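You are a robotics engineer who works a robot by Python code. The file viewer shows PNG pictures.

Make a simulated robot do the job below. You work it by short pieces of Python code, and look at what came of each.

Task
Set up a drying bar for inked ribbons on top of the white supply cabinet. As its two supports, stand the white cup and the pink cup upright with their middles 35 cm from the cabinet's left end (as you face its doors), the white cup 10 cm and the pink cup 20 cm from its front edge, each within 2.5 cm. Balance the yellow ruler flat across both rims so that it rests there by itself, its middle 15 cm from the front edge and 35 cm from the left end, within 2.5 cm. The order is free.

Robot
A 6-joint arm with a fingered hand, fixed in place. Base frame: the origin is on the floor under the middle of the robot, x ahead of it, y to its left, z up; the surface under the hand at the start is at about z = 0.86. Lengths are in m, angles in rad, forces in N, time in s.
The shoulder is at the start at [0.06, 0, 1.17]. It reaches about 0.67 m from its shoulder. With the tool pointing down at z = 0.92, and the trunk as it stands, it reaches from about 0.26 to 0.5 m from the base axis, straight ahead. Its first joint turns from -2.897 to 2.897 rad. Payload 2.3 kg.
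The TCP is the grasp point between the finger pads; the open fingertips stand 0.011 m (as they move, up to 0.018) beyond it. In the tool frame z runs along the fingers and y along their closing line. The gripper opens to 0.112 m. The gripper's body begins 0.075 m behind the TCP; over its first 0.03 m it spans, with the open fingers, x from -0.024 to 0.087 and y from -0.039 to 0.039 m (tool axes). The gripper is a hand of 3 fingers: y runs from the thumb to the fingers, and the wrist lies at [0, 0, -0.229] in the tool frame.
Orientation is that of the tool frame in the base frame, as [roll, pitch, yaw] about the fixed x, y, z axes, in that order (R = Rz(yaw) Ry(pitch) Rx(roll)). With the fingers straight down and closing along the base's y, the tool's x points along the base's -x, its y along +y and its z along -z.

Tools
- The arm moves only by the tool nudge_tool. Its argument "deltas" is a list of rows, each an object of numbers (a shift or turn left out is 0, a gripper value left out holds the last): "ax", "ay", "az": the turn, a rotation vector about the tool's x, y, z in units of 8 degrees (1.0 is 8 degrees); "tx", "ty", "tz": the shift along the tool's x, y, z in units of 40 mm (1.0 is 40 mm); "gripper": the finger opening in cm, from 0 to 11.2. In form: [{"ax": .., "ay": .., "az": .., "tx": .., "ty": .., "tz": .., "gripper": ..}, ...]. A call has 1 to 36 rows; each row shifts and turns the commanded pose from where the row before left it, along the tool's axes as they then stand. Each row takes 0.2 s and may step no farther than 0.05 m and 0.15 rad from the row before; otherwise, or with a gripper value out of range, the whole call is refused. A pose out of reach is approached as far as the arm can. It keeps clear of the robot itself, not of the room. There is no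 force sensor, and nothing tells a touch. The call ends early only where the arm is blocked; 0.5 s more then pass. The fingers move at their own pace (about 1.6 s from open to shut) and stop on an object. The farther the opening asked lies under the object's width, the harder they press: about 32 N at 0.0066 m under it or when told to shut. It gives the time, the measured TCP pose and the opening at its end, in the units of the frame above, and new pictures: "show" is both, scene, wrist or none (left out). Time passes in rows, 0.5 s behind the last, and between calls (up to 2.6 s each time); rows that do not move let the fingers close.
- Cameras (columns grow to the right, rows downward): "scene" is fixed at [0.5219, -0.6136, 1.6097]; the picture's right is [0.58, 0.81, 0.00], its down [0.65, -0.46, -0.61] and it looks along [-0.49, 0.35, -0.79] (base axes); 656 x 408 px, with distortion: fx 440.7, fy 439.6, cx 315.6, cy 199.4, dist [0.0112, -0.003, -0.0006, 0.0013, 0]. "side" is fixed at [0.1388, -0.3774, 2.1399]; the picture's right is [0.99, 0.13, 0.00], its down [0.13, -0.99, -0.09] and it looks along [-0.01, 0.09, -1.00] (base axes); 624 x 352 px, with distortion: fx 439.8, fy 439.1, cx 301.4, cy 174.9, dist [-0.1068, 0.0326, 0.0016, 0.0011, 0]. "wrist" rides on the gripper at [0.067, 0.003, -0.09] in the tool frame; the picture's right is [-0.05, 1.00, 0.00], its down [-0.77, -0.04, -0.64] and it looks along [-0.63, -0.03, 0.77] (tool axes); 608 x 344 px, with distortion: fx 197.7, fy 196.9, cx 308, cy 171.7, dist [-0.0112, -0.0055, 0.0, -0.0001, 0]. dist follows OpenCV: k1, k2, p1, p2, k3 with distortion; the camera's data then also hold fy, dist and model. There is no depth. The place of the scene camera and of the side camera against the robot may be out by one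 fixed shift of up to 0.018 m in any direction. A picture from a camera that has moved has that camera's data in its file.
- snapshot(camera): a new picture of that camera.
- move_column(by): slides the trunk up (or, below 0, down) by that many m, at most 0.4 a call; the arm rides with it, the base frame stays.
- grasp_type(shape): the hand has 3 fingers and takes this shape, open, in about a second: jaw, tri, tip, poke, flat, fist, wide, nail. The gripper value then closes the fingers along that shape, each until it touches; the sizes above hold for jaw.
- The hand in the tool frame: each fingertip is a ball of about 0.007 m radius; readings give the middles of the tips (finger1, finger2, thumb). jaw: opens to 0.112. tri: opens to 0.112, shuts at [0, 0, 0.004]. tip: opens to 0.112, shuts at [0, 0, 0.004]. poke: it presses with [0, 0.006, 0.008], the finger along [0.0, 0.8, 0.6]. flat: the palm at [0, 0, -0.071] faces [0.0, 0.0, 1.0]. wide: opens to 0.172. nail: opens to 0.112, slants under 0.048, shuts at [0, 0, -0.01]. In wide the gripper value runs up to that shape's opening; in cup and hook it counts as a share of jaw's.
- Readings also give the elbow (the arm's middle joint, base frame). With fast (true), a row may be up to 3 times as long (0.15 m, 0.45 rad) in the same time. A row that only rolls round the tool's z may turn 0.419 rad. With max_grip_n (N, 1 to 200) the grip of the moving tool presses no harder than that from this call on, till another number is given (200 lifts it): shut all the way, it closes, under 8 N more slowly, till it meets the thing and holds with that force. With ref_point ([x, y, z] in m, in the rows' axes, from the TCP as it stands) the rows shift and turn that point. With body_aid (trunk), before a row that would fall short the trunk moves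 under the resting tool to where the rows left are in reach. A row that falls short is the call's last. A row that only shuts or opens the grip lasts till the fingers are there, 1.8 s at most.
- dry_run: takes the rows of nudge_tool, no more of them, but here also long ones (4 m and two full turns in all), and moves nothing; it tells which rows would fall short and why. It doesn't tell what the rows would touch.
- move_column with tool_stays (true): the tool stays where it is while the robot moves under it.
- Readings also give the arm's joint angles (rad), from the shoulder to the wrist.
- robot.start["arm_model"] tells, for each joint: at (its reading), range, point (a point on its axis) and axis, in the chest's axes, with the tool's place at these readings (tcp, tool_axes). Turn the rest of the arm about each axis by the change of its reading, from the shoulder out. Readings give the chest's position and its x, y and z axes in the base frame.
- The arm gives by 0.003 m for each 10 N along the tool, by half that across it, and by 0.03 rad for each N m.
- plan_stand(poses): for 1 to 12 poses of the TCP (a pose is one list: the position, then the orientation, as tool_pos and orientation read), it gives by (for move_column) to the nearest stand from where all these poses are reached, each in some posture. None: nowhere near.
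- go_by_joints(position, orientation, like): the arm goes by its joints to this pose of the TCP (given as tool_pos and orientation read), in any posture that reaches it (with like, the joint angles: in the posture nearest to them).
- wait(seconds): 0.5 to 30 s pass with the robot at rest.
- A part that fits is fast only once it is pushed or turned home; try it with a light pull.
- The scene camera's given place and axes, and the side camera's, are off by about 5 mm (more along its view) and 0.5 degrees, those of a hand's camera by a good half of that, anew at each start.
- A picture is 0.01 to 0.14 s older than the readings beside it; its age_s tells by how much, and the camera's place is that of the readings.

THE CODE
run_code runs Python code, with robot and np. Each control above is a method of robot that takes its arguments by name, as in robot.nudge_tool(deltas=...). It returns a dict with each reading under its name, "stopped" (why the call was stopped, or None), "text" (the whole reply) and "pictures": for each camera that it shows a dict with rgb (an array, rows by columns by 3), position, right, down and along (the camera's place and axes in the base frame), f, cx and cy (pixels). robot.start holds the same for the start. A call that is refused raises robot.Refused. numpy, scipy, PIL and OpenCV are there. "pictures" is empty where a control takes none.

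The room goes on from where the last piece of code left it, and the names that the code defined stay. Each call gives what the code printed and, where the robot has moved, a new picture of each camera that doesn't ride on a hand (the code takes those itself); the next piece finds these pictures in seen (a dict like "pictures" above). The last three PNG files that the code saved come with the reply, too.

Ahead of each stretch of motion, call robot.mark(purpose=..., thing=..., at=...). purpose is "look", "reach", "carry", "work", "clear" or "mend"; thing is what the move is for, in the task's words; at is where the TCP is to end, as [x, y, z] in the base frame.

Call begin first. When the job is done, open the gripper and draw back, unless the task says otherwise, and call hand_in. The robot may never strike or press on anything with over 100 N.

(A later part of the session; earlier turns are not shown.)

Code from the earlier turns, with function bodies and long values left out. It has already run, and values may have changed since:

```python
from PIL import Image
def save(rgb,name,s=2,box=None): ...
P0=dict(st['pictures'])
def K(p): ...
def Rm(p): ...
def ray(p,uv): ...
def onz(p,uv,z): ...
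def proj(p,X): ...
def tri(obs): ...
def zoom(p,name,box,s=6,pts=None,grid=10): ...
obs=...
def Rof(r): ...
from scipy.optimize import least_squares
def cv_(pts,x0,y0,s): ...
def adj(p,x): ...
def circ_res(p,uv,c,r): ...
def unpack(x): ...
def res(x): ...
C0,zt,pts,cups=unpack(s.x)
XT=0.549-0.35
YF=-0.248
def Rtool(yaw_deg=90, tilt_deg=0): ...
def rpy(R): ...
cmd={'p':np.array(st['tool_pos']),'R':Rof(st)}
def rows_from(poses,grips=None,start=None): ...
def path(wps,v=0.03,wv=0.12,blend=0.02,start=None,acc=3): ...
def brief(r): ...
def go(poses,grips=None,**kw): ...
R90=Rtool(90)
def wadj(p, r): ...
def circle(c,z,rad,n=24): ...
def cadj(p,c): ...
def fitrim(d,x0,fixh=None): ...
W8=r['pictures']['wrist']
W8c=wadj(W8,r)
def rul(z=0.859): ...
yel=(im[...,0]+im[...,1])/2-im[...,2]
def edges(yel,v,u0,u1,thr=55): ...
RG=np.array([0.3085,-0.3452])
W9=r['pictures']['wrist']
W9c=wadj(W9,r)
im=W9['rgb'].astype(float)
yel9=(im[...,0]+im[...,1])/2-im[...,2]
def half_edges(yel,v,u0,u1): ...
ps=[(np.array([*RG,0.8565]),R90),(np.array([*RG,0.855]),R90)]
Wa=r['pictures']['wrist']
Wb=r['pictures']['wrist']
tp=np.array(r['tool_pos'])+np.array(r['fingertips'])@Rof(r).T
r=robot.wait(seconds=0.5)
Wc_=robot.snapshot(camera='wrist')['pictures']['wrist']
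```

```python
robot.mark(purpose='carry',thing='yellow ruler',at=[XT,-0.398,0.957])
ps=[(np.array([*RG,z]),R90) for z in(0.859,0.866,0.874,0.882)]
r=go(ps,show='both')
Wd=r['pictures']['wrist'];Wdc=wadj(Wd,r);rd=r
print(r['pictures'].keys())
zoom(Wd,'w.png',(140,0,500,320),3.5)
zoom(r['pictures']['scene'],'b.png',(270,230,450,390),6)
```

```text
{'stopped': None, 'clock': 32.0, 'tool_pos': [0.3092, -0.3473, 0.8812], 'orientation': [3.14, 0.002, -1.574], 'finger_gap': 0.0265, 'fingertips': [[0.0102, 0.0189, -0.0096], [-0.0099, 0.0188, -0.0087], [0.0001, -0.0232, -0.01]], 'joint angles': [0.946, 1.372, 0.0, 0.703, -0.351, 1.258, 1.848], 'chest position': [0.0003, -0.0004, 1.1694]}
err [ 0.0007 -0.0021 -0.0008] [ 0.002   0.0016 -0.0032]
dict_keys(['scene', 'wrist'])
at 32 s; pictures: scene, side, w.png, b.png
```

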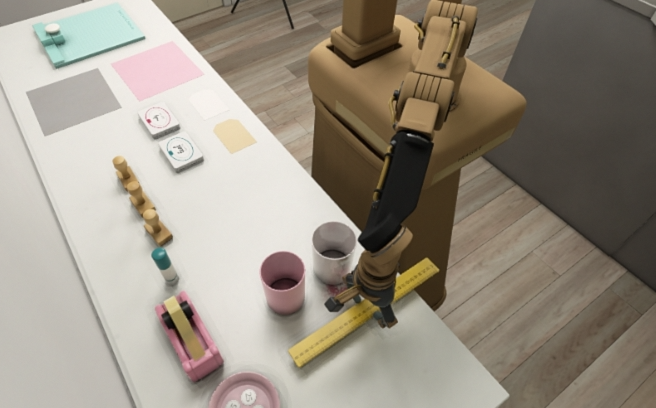

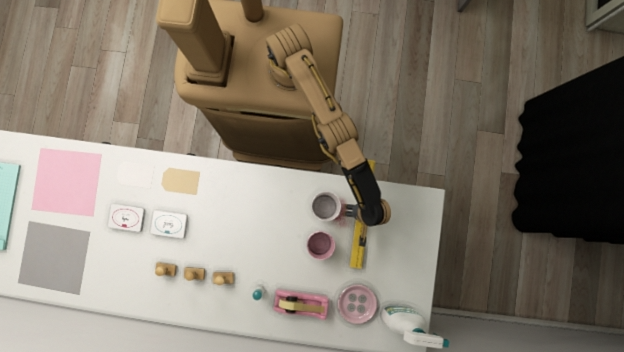

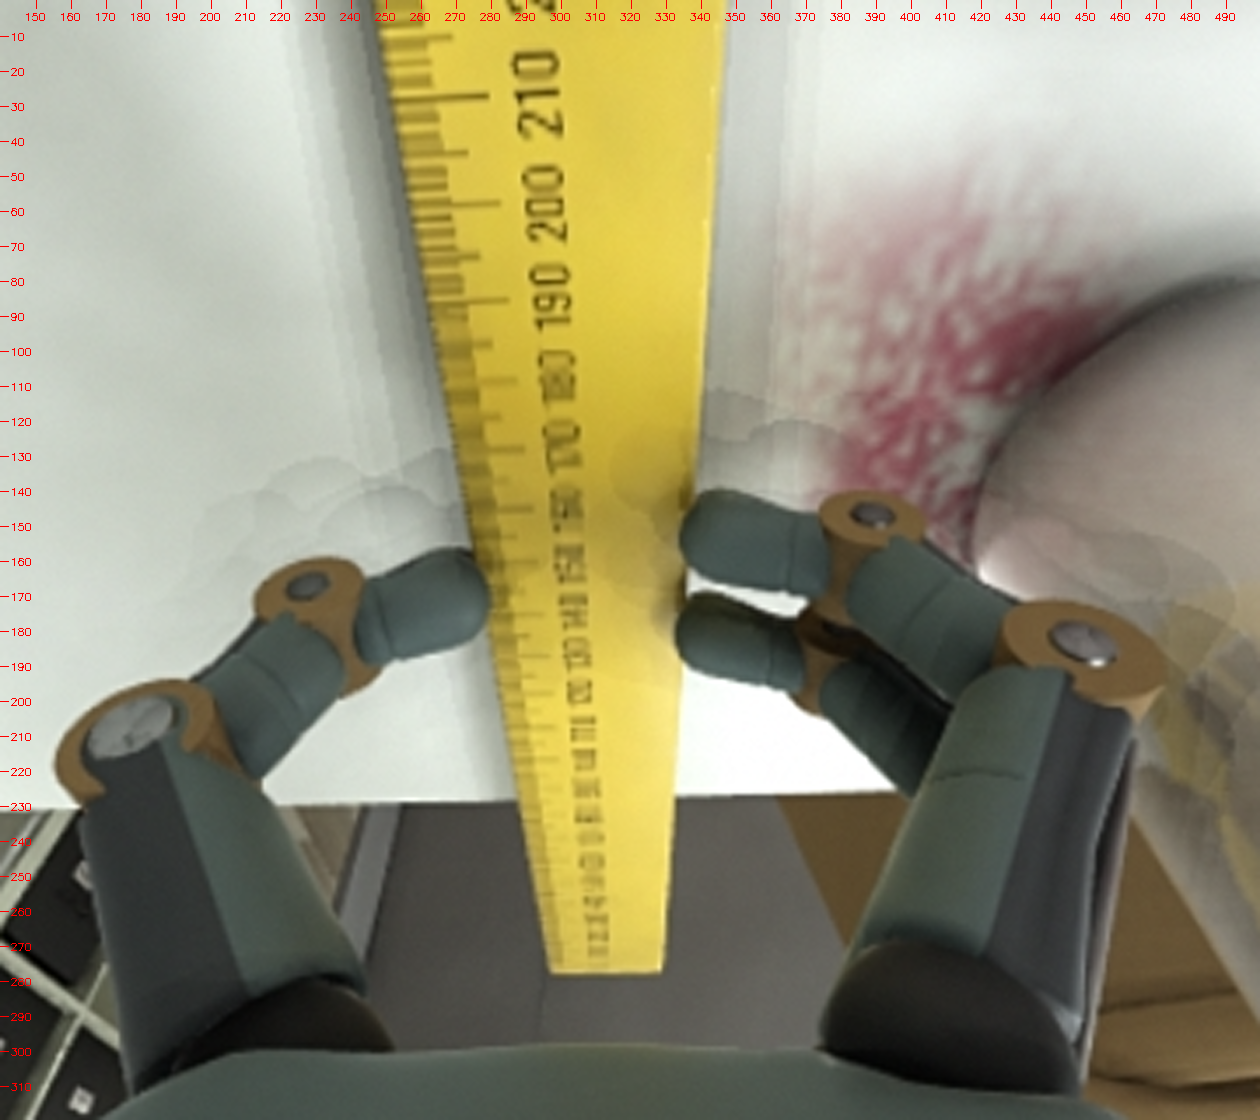

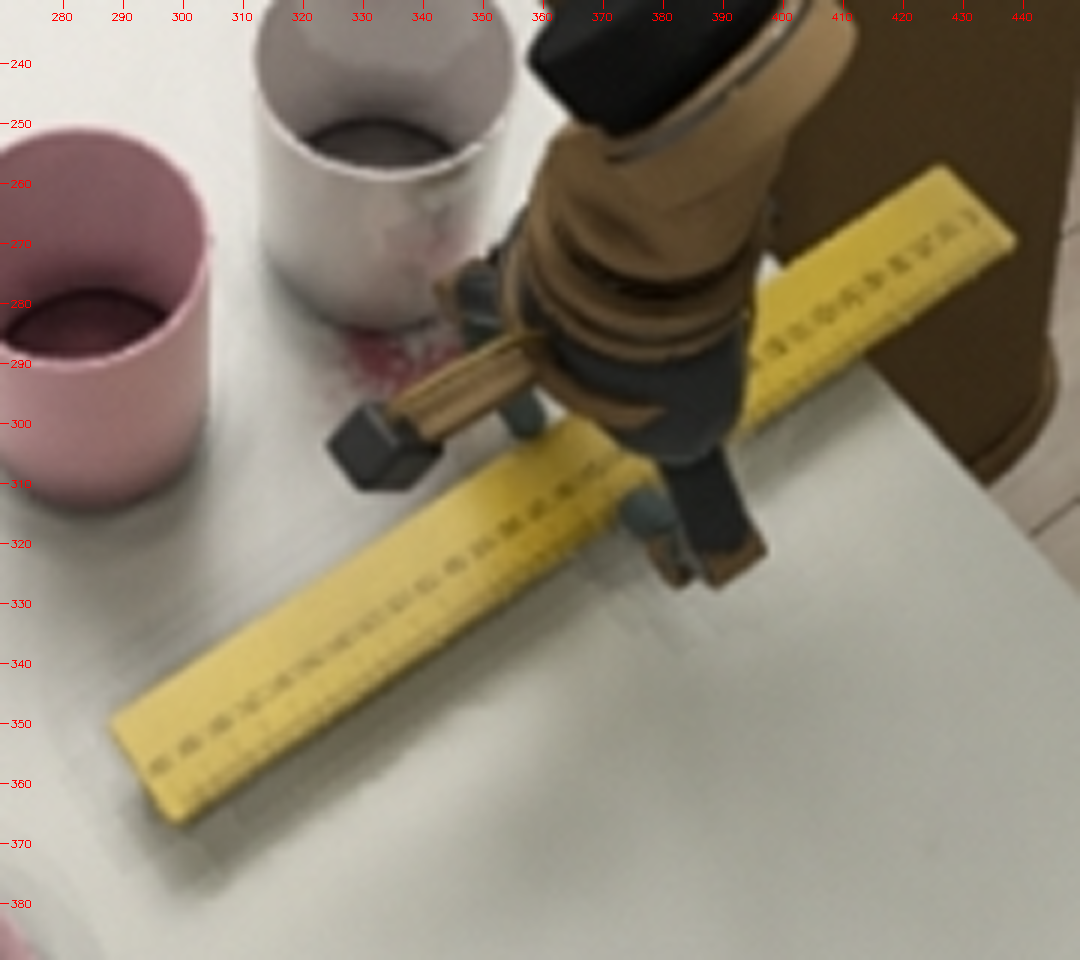

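```python
S2=dict(seen)
zoom(S2['side'],'a.png',(290,145,400,285),8)
zoom(S2['scene'],'b.png',(245,205,375,325),9)
sc=cv_([(107,722),(177,827),(1019,240),(942,163)],270,230,6)
wr=cv_([(550,972),(663,972)],140,0,3.5)
for k,a,b in(('C',sc[2],wr[0]),('D',sc[3],wr[1])): print(k,tri([(C0['scene'],np.array(a)),(Wdc,np.array(b))]))
for uv in sc: print(onz(C0['scene'],uv,0.885))
im=Wd['rgb'].astype(float); yd=(im[...,0]+im[...,1])/2-im[...,2]
for v in(10,60,110,220,260):
    a,b=half_edges(yd,v,235,360) if v<200 else half_edges(yd,v,275,345)
    A,B=onz(Wdc,(a,v),0.885),onz(Wdc,(b,v),0.885); print(v,(A+B)/2,A[0]-B[0])
```

```text
C (array([ 0.3277, -0.193 ,  0.8805]), [array([-0.2, -0.5]), array([-0.9, -0.5])])
D (array([ 0.2938, -0.194 ,  0.8814]), [array([-0.5, -0.7]), array([-1.5, -0.5])])
[ 0.2933 -0.5069  0.885 ]
[ 0.3276 -0.5068  0.885 ]
[ 0.3299 -0.1961  0.885 ]
[ 0.2965 -0.1965  0.885 ]
10 [ 0.3073 -0.4143  0.885 ] 0.03319704979327859
60 [ 0.3074 -0.3992  0.885 ] 0.03316757484441779
110 [ 0.3075 -0.3792  0.885 ] 0.033225852842169334
220 [ 0.3083 -0.2984  0.885 ] 0.03291898064723431
260 [ 0.3088 -0.2391  0.885 ] 0.03276402545610291
at 32 s; pictures: a.png, b.png
```

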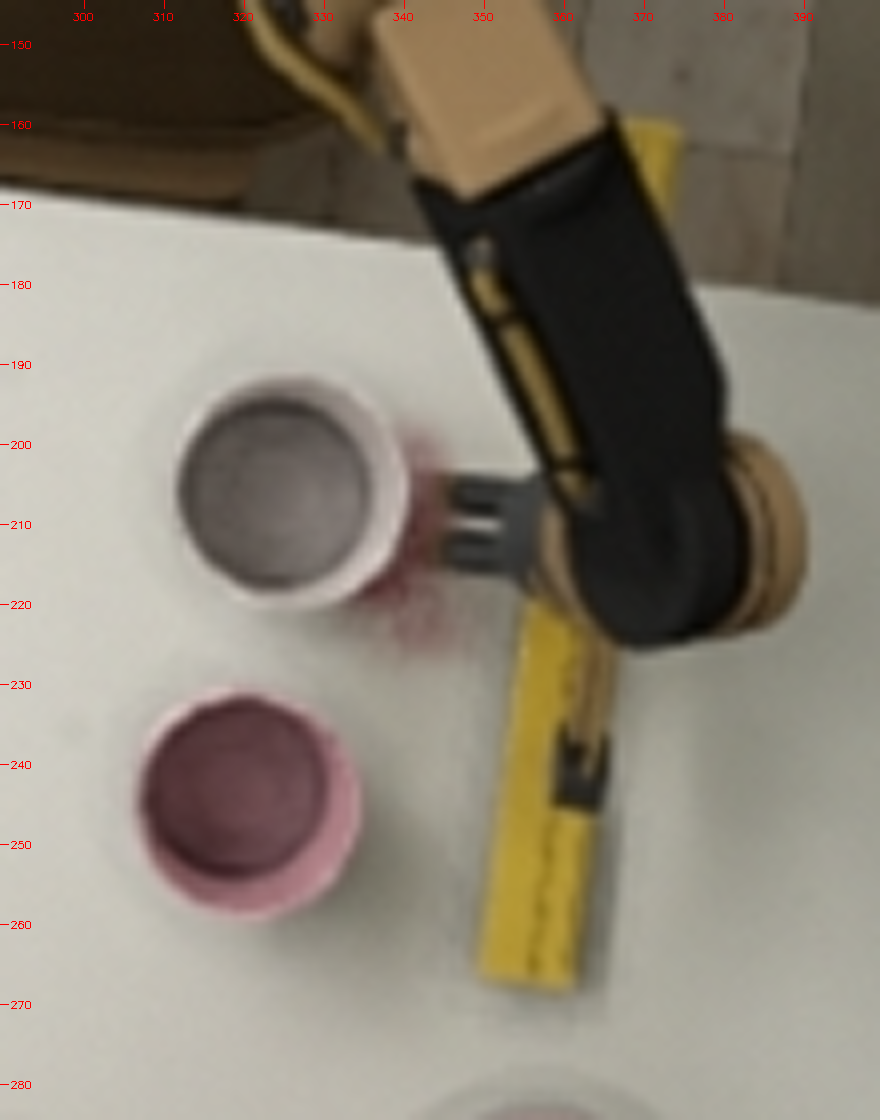

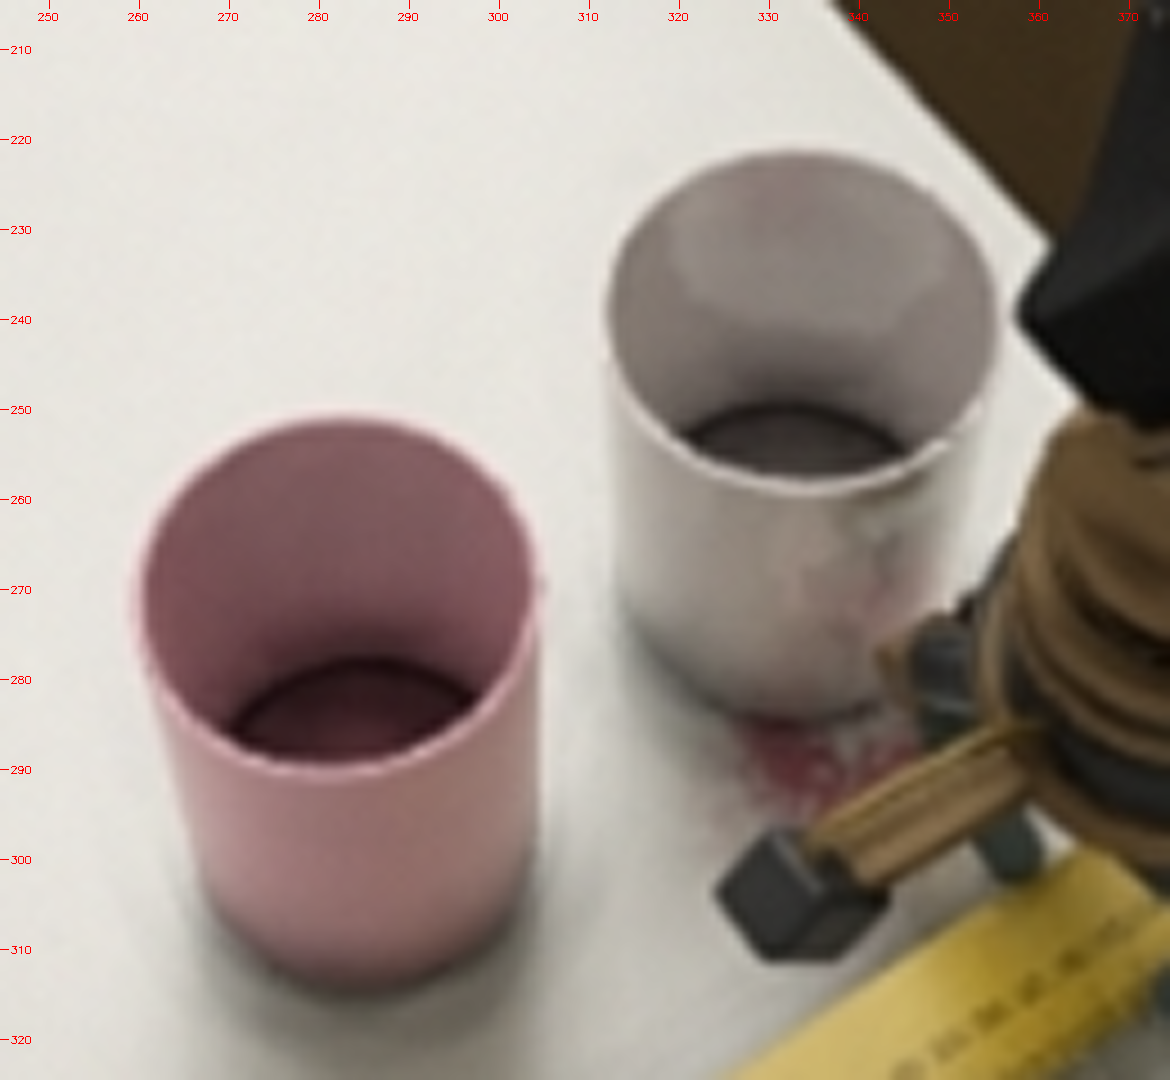

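```python
dW={'scene':(C0['scene'],cv_([(605,315),(655,205),(795,148),(940,200),(1000,320),(945,443),(805,488),(670,440)],245,205,9)),
'side':(C0['side'],cv_([(177,490),(210,410),(295,376),(375,410),(408,490),(375,572),(292,607),(210,572)],290,145,8)),
'wrist':(W8c,cv_([(1045,360),(1130,248),(1240,192),(1320,188),(1385,255),(1345,350),(1250,428)],0,0,2.5))}
dP={'scene':(C0['scene'],cv_([(137,595),(195,470),(345,415),(480,462),(540,585),(480,715),(325,772),(190,720)],245,205,9)),
'side':(C0['side'],cv_([(137,800),(168,722),(248,688),(328,722),(361,800),(328,882),(248,917),(168,882)],290,145,8))}
print(fitrim(dW,[0.199,-0.346,0.958,0.0386]));print(fitrim({k:dW[k] for k in('scene','side')},[0.199,-0.346,0.958,0.0386]));print(fitrim(dP,[0.199,-0.452,0.958,0.0372]))
for k,a,b in(('A',sc[0],cv_([(478,977)],290,145,8)[0]),('B',sc[1],cv_([(577,990)],290,145,8)[0]),('C',sc[2],cv_([(683,124)],290,145,8)[0])):
    print(k,tri([(C0['scene'],np.array(a)),(C0['side'],np.array(b))])[0],tri([(C0[c],np.array(obs[k][c])) for c in('scene','side')])[0])
```

```text
(array([ 0.201 , -0.3472,  0.9613,  0.0381]), np.float64(0.8624143177182182))
(array([ 0.2011, -0.3464,  0.9591,  0.0386]), np.float64(0.4134352687631414))
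(array([ 0.1995, -0.4519,  0.9587,  0.0373]), np.float64(0.48877482792580323))
A [ 0.2927 -0.5067  0.8832] [ 0.2923 -0.5073  0.8582]
B [ 0.3277 -0.5068  0.8855] [ 0.3253 -0.5066  0.8608]
C [ 0.3292 -0.194   0.8816] [ 0.3264 -0.1931  0.8584]
at 32 s; pictures: none, as the robot has not moved
```

```python
RT=np.array([0.1988,-0.395])
robot.mark(purpose='carry',thing='yellow ruler',at=[float(RT[0]),float(RT[1]),0.959])
ps=path([([*RG,0.988],R90),([*RT,0.988],R90),([*RT,0.965],R90)],v=0.016,blend=0.02,acc=3)
print(len(ps),robot.dry_run(deltas=rows_from(ps))['text'])
print(np.array([p for p,_ in ps]))
r=go(ps,show='both')
We=r['pictures']['wrist'];Wec=wadj(We,r);re_=r
zoom(We,'w.png',(140,0,500,320),3.5,proj(Wec,circle([0.1995,-0.452],0.9595,0.0372)+circle([0.200,-0.3465],0.960,0.0386)))
zoom(r['pictures']['scene'],'b.png',(220,190,410,350),6)
```

```text
18 every row is in reach
fingertips at the last pose, as now bent (base frame): [[0.181, -0.406, 0.974], [0.181, -0.386, 0.973], [0.223, -0.396, 0.974]]
[[ 0.3085 -0.3452  0.8871]
 [ 0.3085 -0.3452  0.8972]
 [ 0.3085 -0.3452  0.9125]
 [ 0.3085 -0.3452  0.9277]
 [ 0.3085 -0.3452  0.943 ]
 [ 0.3085 -0.3452  0.9582]
 [ 0.3081 -0.3454  0.9735]
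 [ 0.3006 -0.3488  0.9856]
 [ 0.2871 -0.3549  0.988 ]
 [ 0.2732 -0.3612  0.988 ]
 [ 0.2593 -0.3675  0.988 ]
 [ 0.2454 -0.3738  0.988 ]
 [ 0.2315 -0.3801  0.988 ]
 [ 0.2176 -0.3864  0.988 ]
 [ 0.2041 -0.3926  0.9855]
 [ 0.1988 -0.395   0.9764]
 [ 0.1988 -0.395   0.9688]
 [ 0.1988 -0.395   0.965 ]]
{'stopped': None, 'clock': 36.0, 'tool_pos': [0.1993, -0.3973, 0.9657], 'orientation': [3.14, 0.005, -1.571], 'finger_gap': 0.0264, 'fingertips': [[0.0102, 0.0189, -0.0096], [-0.0099, 0.0188, -0.0087], [0.0001, -0.0232, -0.01]], 'joint angles': [1.229, 1.08, 0.0, 0.902, -0.391, 1.372, 1.525], 'chest position': [-0.0, -0.0006, 1.1694]}
err [ 0.0005 -0.0023  0.0007] [ 0.005   0.0016 -0.0002]
at 36 s; pictures: scene, side, w.png, b.png
```

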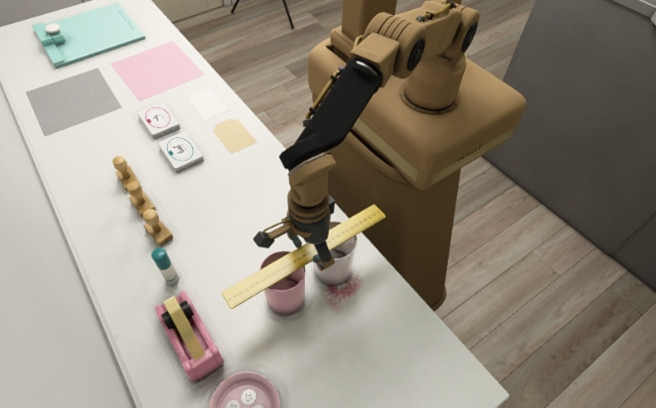

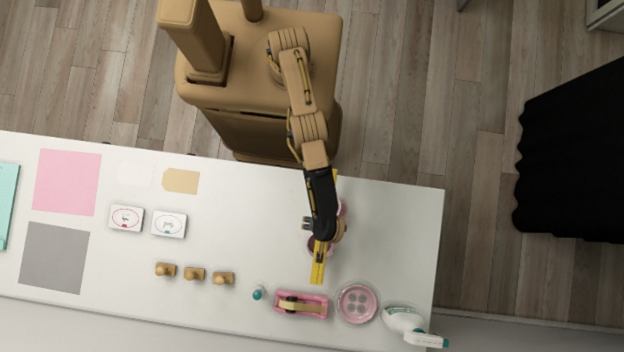

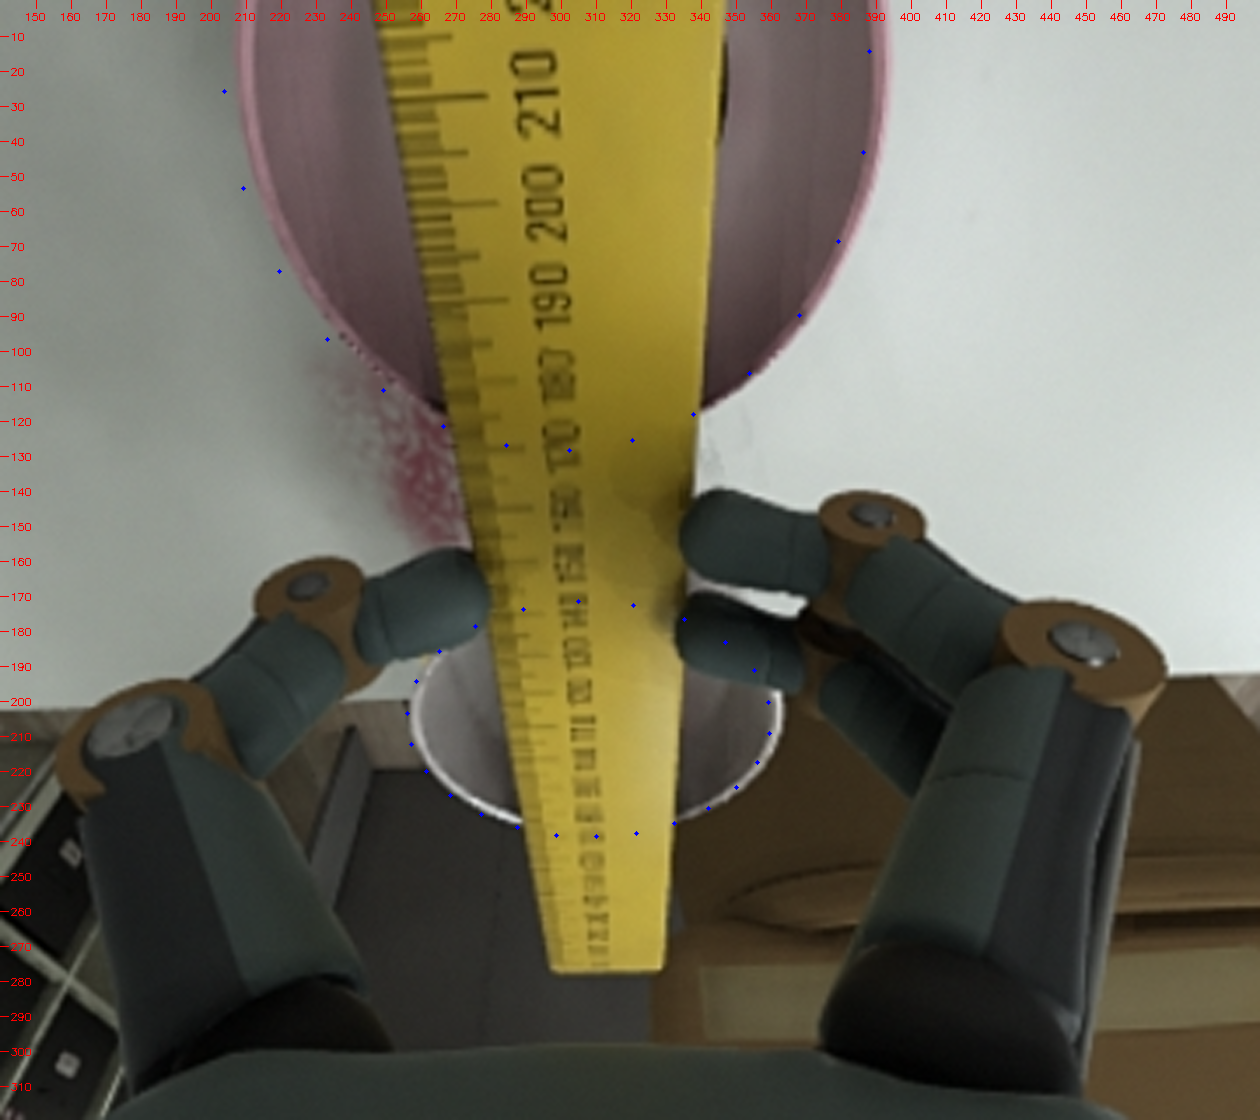

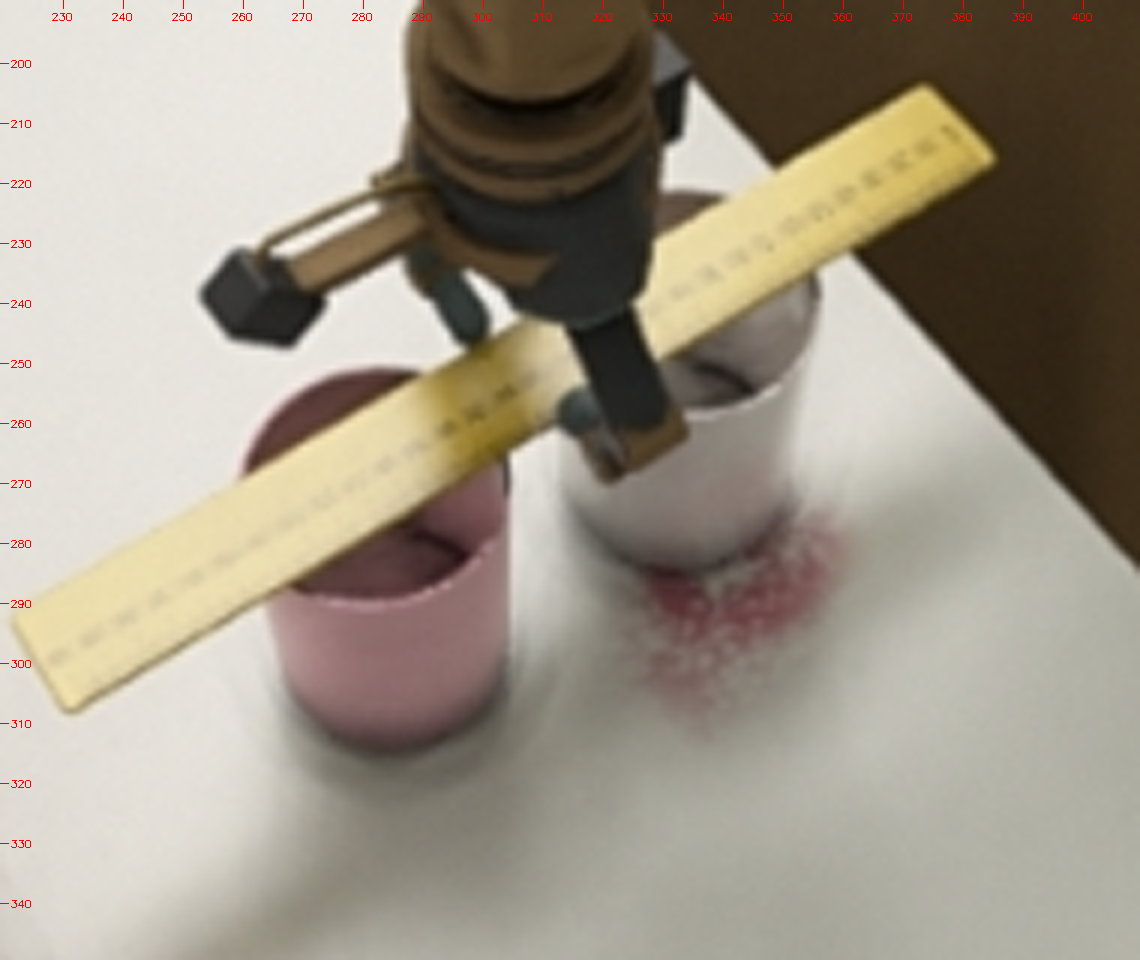

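```python
def fitr(p,l,x0,rad):
    f=lambda x:[circ_res(p,uv,x,rad) for uv in l]
    s=least_squares(f,x0,x_scale=.01);return s.x,np.abs(s.fun).max()
lp=cv_([(246,10),(247,100),(268,205),(310,295),(380,372),(430,408),(720,400),(800,325),(860,210),(882,100),(881,20)],140,0,3.5)
lw=cv_([(430,660),(414,710),(440,775),(500,816),(700,808),(755,770),(780,715)],140,0,3.5)
print(fitr(Wec,lp,[0.2,-0.452,0.96],0.0373),fitr(Wec,lw,[0.2,-0.346,0.96],0.0386))
for z in(0.966,0.968,0.970):
    m=[onz(Wec,uv,z)[1] for uv in cv_([(489,96),(498,203),(508,299),(517,381),(525,449),(532,509)],140,0,3.5)]
    print(z,np.diff(m).mean(),np.subtract(*[onz(Wec,uv,z)[0] for uv in cv_([(550,971),(664,971)],140,0,3.5)]))
sc=cv_([(9,621),(70,716),(998,160),(926,82)],220,190,6)
wr=cv_([(550,971),(664,971)],140,0,3.5)
for k,a,b in(('C',sc[2],wr[0]),('D',sc[3],wr[1])): print(k,tri([(C0['scene'],np.array(a)),(Wec,np.array(b))]))
for uv in sc: print(onz(C0['scene'],uv,0.968))
```

```text
(array([ 0.1977, -0.4521,  0.958 ]), np.float64(0.687626834296807)) (array([ 0.1984, -0.3487,  0.9598]), np.float64(0.5819059912394493))
0.966 0.01022368597535469 0.03481152316542843
0.968 0.00999592710440611 0.03403600705203533
0.97 0.00976816823345752 0.033260490938642195
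C (array([ 0.2176, -0.2431,  0.9654]), [array([-0.1, -0.3]), array([-0.5, -0.4])])
D (array([ 0.1828, -0.2422,  0.9657]), [array([-0.1, -0.3]), array([-0.6, -0.4])])
[ 0.1832 -0.5556  0.968 ]
[ 0.2159 -0.5551  0.968 ]
[ 0.2195 -0.2449  0.968 ]
[ 0.1848 -0.2438  0.968 ]
at 36 s; pictures: none, as the robot has not moved
```

```python
RT=np.array([0.1984,-0.3955])
ps=[(np.array([*RT,z]),R90) for z in(0.9625,0.9603,0.9587)]
r=go(ps,show='both')
Wf=r['pictures']['wrist'];Wfc=wadj(Wf,r);rf=r
zoom(np.hstack([We['rgb'][0:300,190:420],Wf['rgb'][0:300,190:420]]),'w.png',(0,0,460,300),3.3,grid=0)
zoom(r['pictures']['scene'],'b.png',(210,190,400,350),6)
```

```text
{'stopped': None, 'clock': 37.1, 'tool_pos': [0.1984, -0.3978, 0.9596], 'orientation': [3.14, 0.003, -1.573], 'finger_gap': 0.0265, 'fingertips': [[0.0102, 0.0189, -0.0096], [-0.0099, 0.0188, -0.0087], [0.0001, -0.0232, -0.01]], 'joint angles': [1.232, 1.094, 0.0, 0.906, -0.382, 1.349, 1.531], 'chest position': [-0.0, -0.0002, 1.1695]}
err [ 0.     -0.0023  0.0009] [ 0.003   0.0016 -0.0022]
at 37 s; pictures: scene, side, w.png, b.png
```

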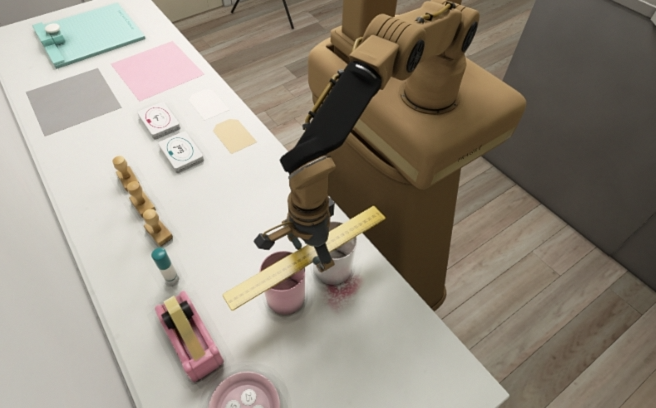

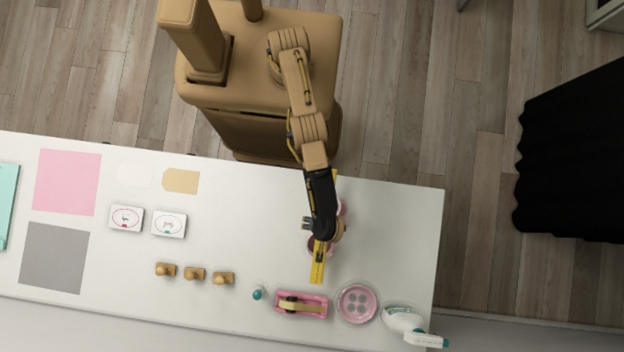

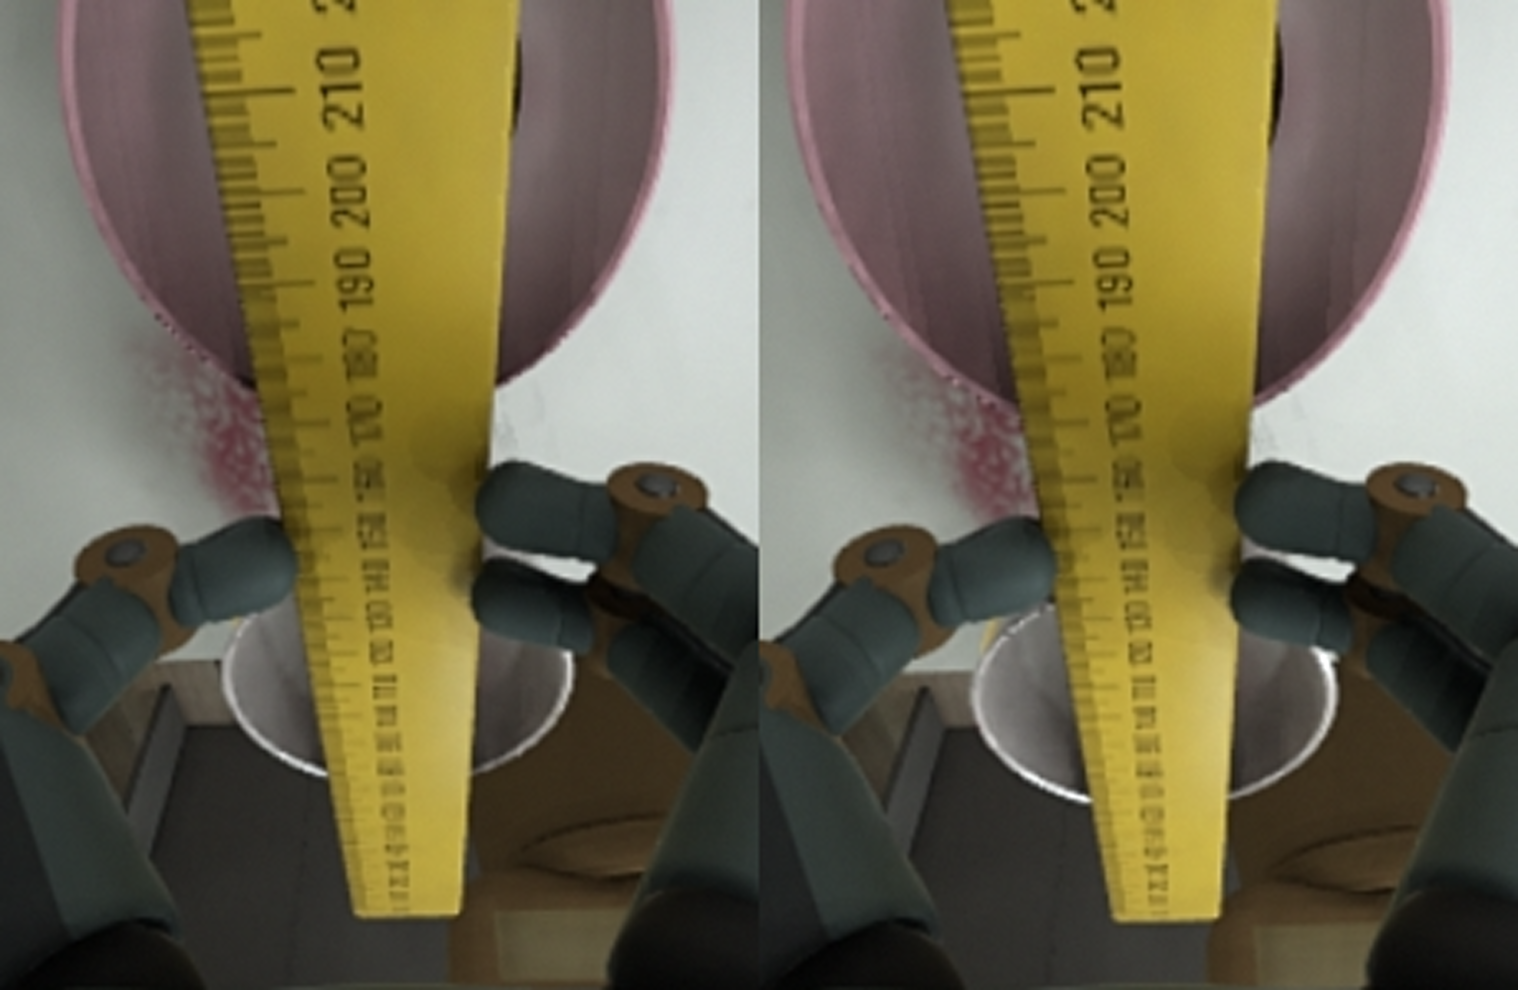

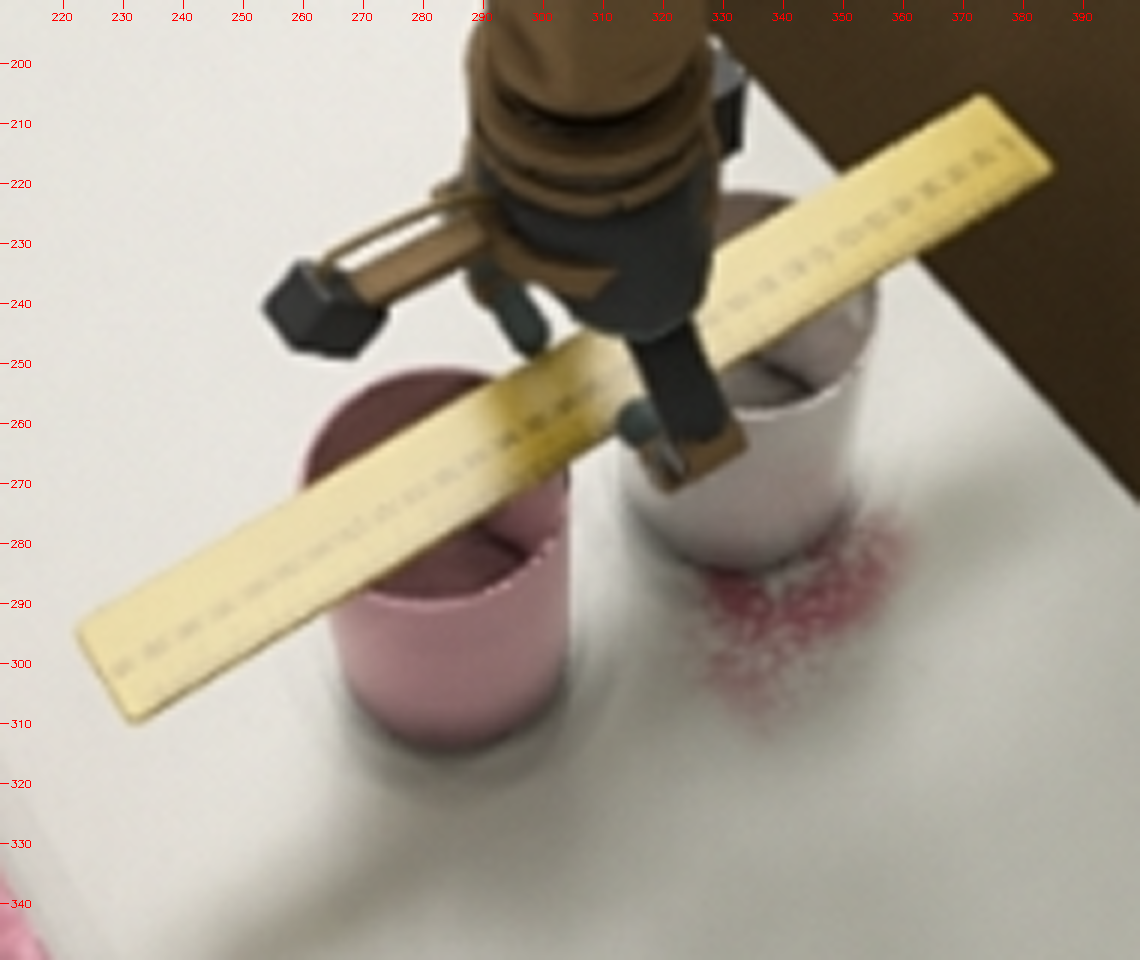

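```python
END=np.array([0.09,-0.33,1.10])
robot.mark(purpose='clear',thing='yellow ruler',at=END.tolist())
p0=cmd['p'].copy()
r=go([(p0,R90),(p0,R90)],[4.5,None],show='wrist')
Wg=r['pictures']['wrist']
zoom(Wg,'w.png',(140,0,500,320),3)
if r['finger_gap']>0.041:
    ps=path([([*RT,1.04],R90),(END,R90)],v=0.028,blend=0.035,acc=4)
    g=[None]*len(ps)
    i=next(i for i,(p,_) in enumerate(ps) if p[2]>1.02); g[i]=11.2
    print(len(ps),i,robot.dry_run(deltas=rows_from(ps))['text'])
    r=go(ps,g,show='wrist',max_grip_n=200)
    Wh=r['pictures']['wrist'];rh=r
    zoom(Wh,'w2.png',(0,0,608,344),2.5,grid=50)
```

```text
{'stopped': None, 'clock': 38.4, 'tool_pos': [0.1991, -0.3973, 0.9579], 'orientation': [3.14, 0.003, -1.573], 'finger_gap': 0.0423, 'fingertips': [[0.0105, 0.0291, -0.0105], [-0.0099, 0.0288, -0.0093], [-0.0003, -0.0306, -0.0106]], 'joint angles': [1.232, 1.096, 0.0, 0.908, -0.382, 1.347, 1.532], 'chest position': [-0.0001, -0.0006, 1.1694]}
err [ 0.0007 -0.0018 -0.0008] [ 0.003   0.0016 -0.0022]
12 3 every row is in reach
fingertips at the last pose, as now bent (base frame): [[0.062, -0.341, 1.109], [0.062, -0.321, 1.108], [0.122, -0.331, 1.109]]
{'stopped': None, 'clock': 41.2, 'tool_pos': [0.092, -0.3325, 1.0979], 'orientation': [3.142, 0.001, -1.575], 'finger_gap': 0.1118, 'fingertips': [[0.0105, 0.0619, 0.0037], [-0.0103, 0.0623, 0.0042], [0.0001, -0.0628, 0.003]], 'joint angles': [1.47, 0.435, 0.0, 1.456, -0.433, 1.485, 1.243], 'chest position': [-0.0011, -0.0, 1.1705]}
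err [ 0.002  -0.0025 -0.0021] [ 0.001  -0.0004 -0.0042]
at 41 s; pictures: scene, side, w.png, w2.png
```

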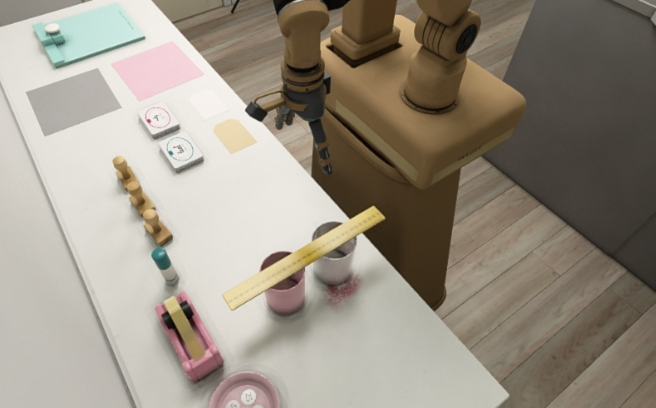

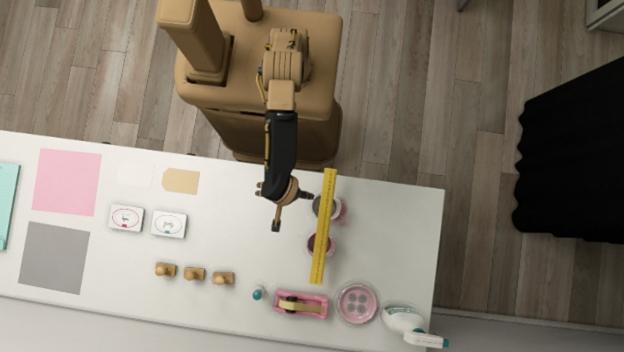

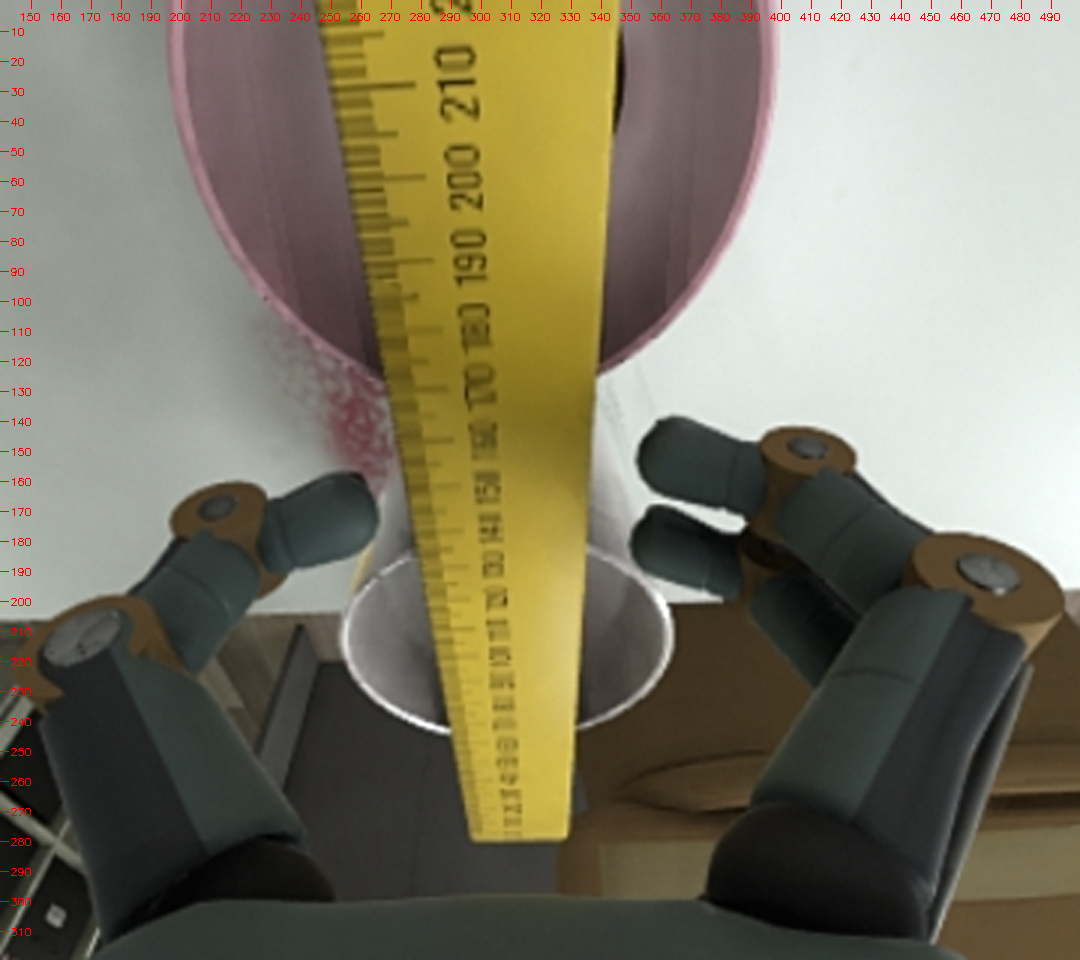

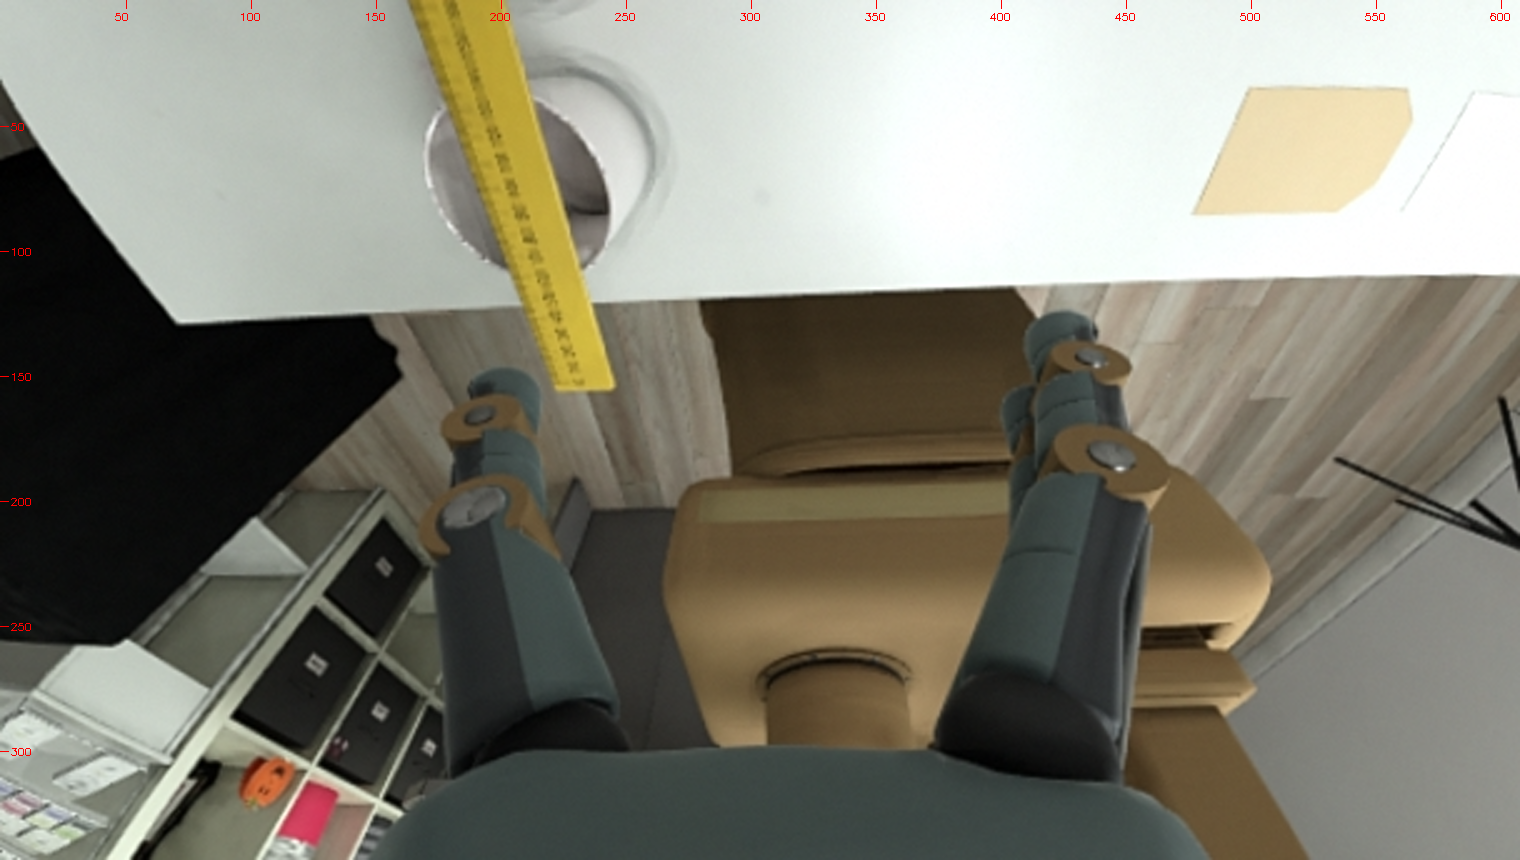

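```python
F={c:robot.snapshot(camera=c)['pictures'][c] for c in('scene','side')}
mid=np.array([XT,YF-0.15]);Lh=0.1565;Wh_=0.017
tr=[[mid[0]+a*Wh_,mid[1]+b*Lh,0.962] for a in(-1,1) for b in(-1,1)]
tc=circle([XT,YF-0.1],0.959,0.0386,12)+circle([XT,YF-0.2],0.959,0.0373,12)
zoom(F['scene'],'a.png',(210,190,400,330),7,proj(C0['scene'],tr+tc))
zoom(F['side'],'b.png',(280,155,370,295),8,proj(C0['side'],tr+tc))
d=np.abs(F['side']['rgb'].astype(float)-P0['side']['rgb'].astype(float)).max(2)
d2=np.abs(F['scene']['rgb'].astype(float)-P0['scene']['rgb'].astype(float)).max(2)
Image.fromarray(np.clip(np.vstack([np.pad(d,((0,0),(0,32))),d2])*4,0,255).astype(np.uint8)).save('c.png')
Whc=wadj(Wh,rh); print('corner',onz(Whc,(177/2.5-.5,324/2.5-.5),0.858))
```

```text
corner [ 0.5461 -0.2526  0.858 ]
at 41 s; pictures: a.png, b.png, c.png
```

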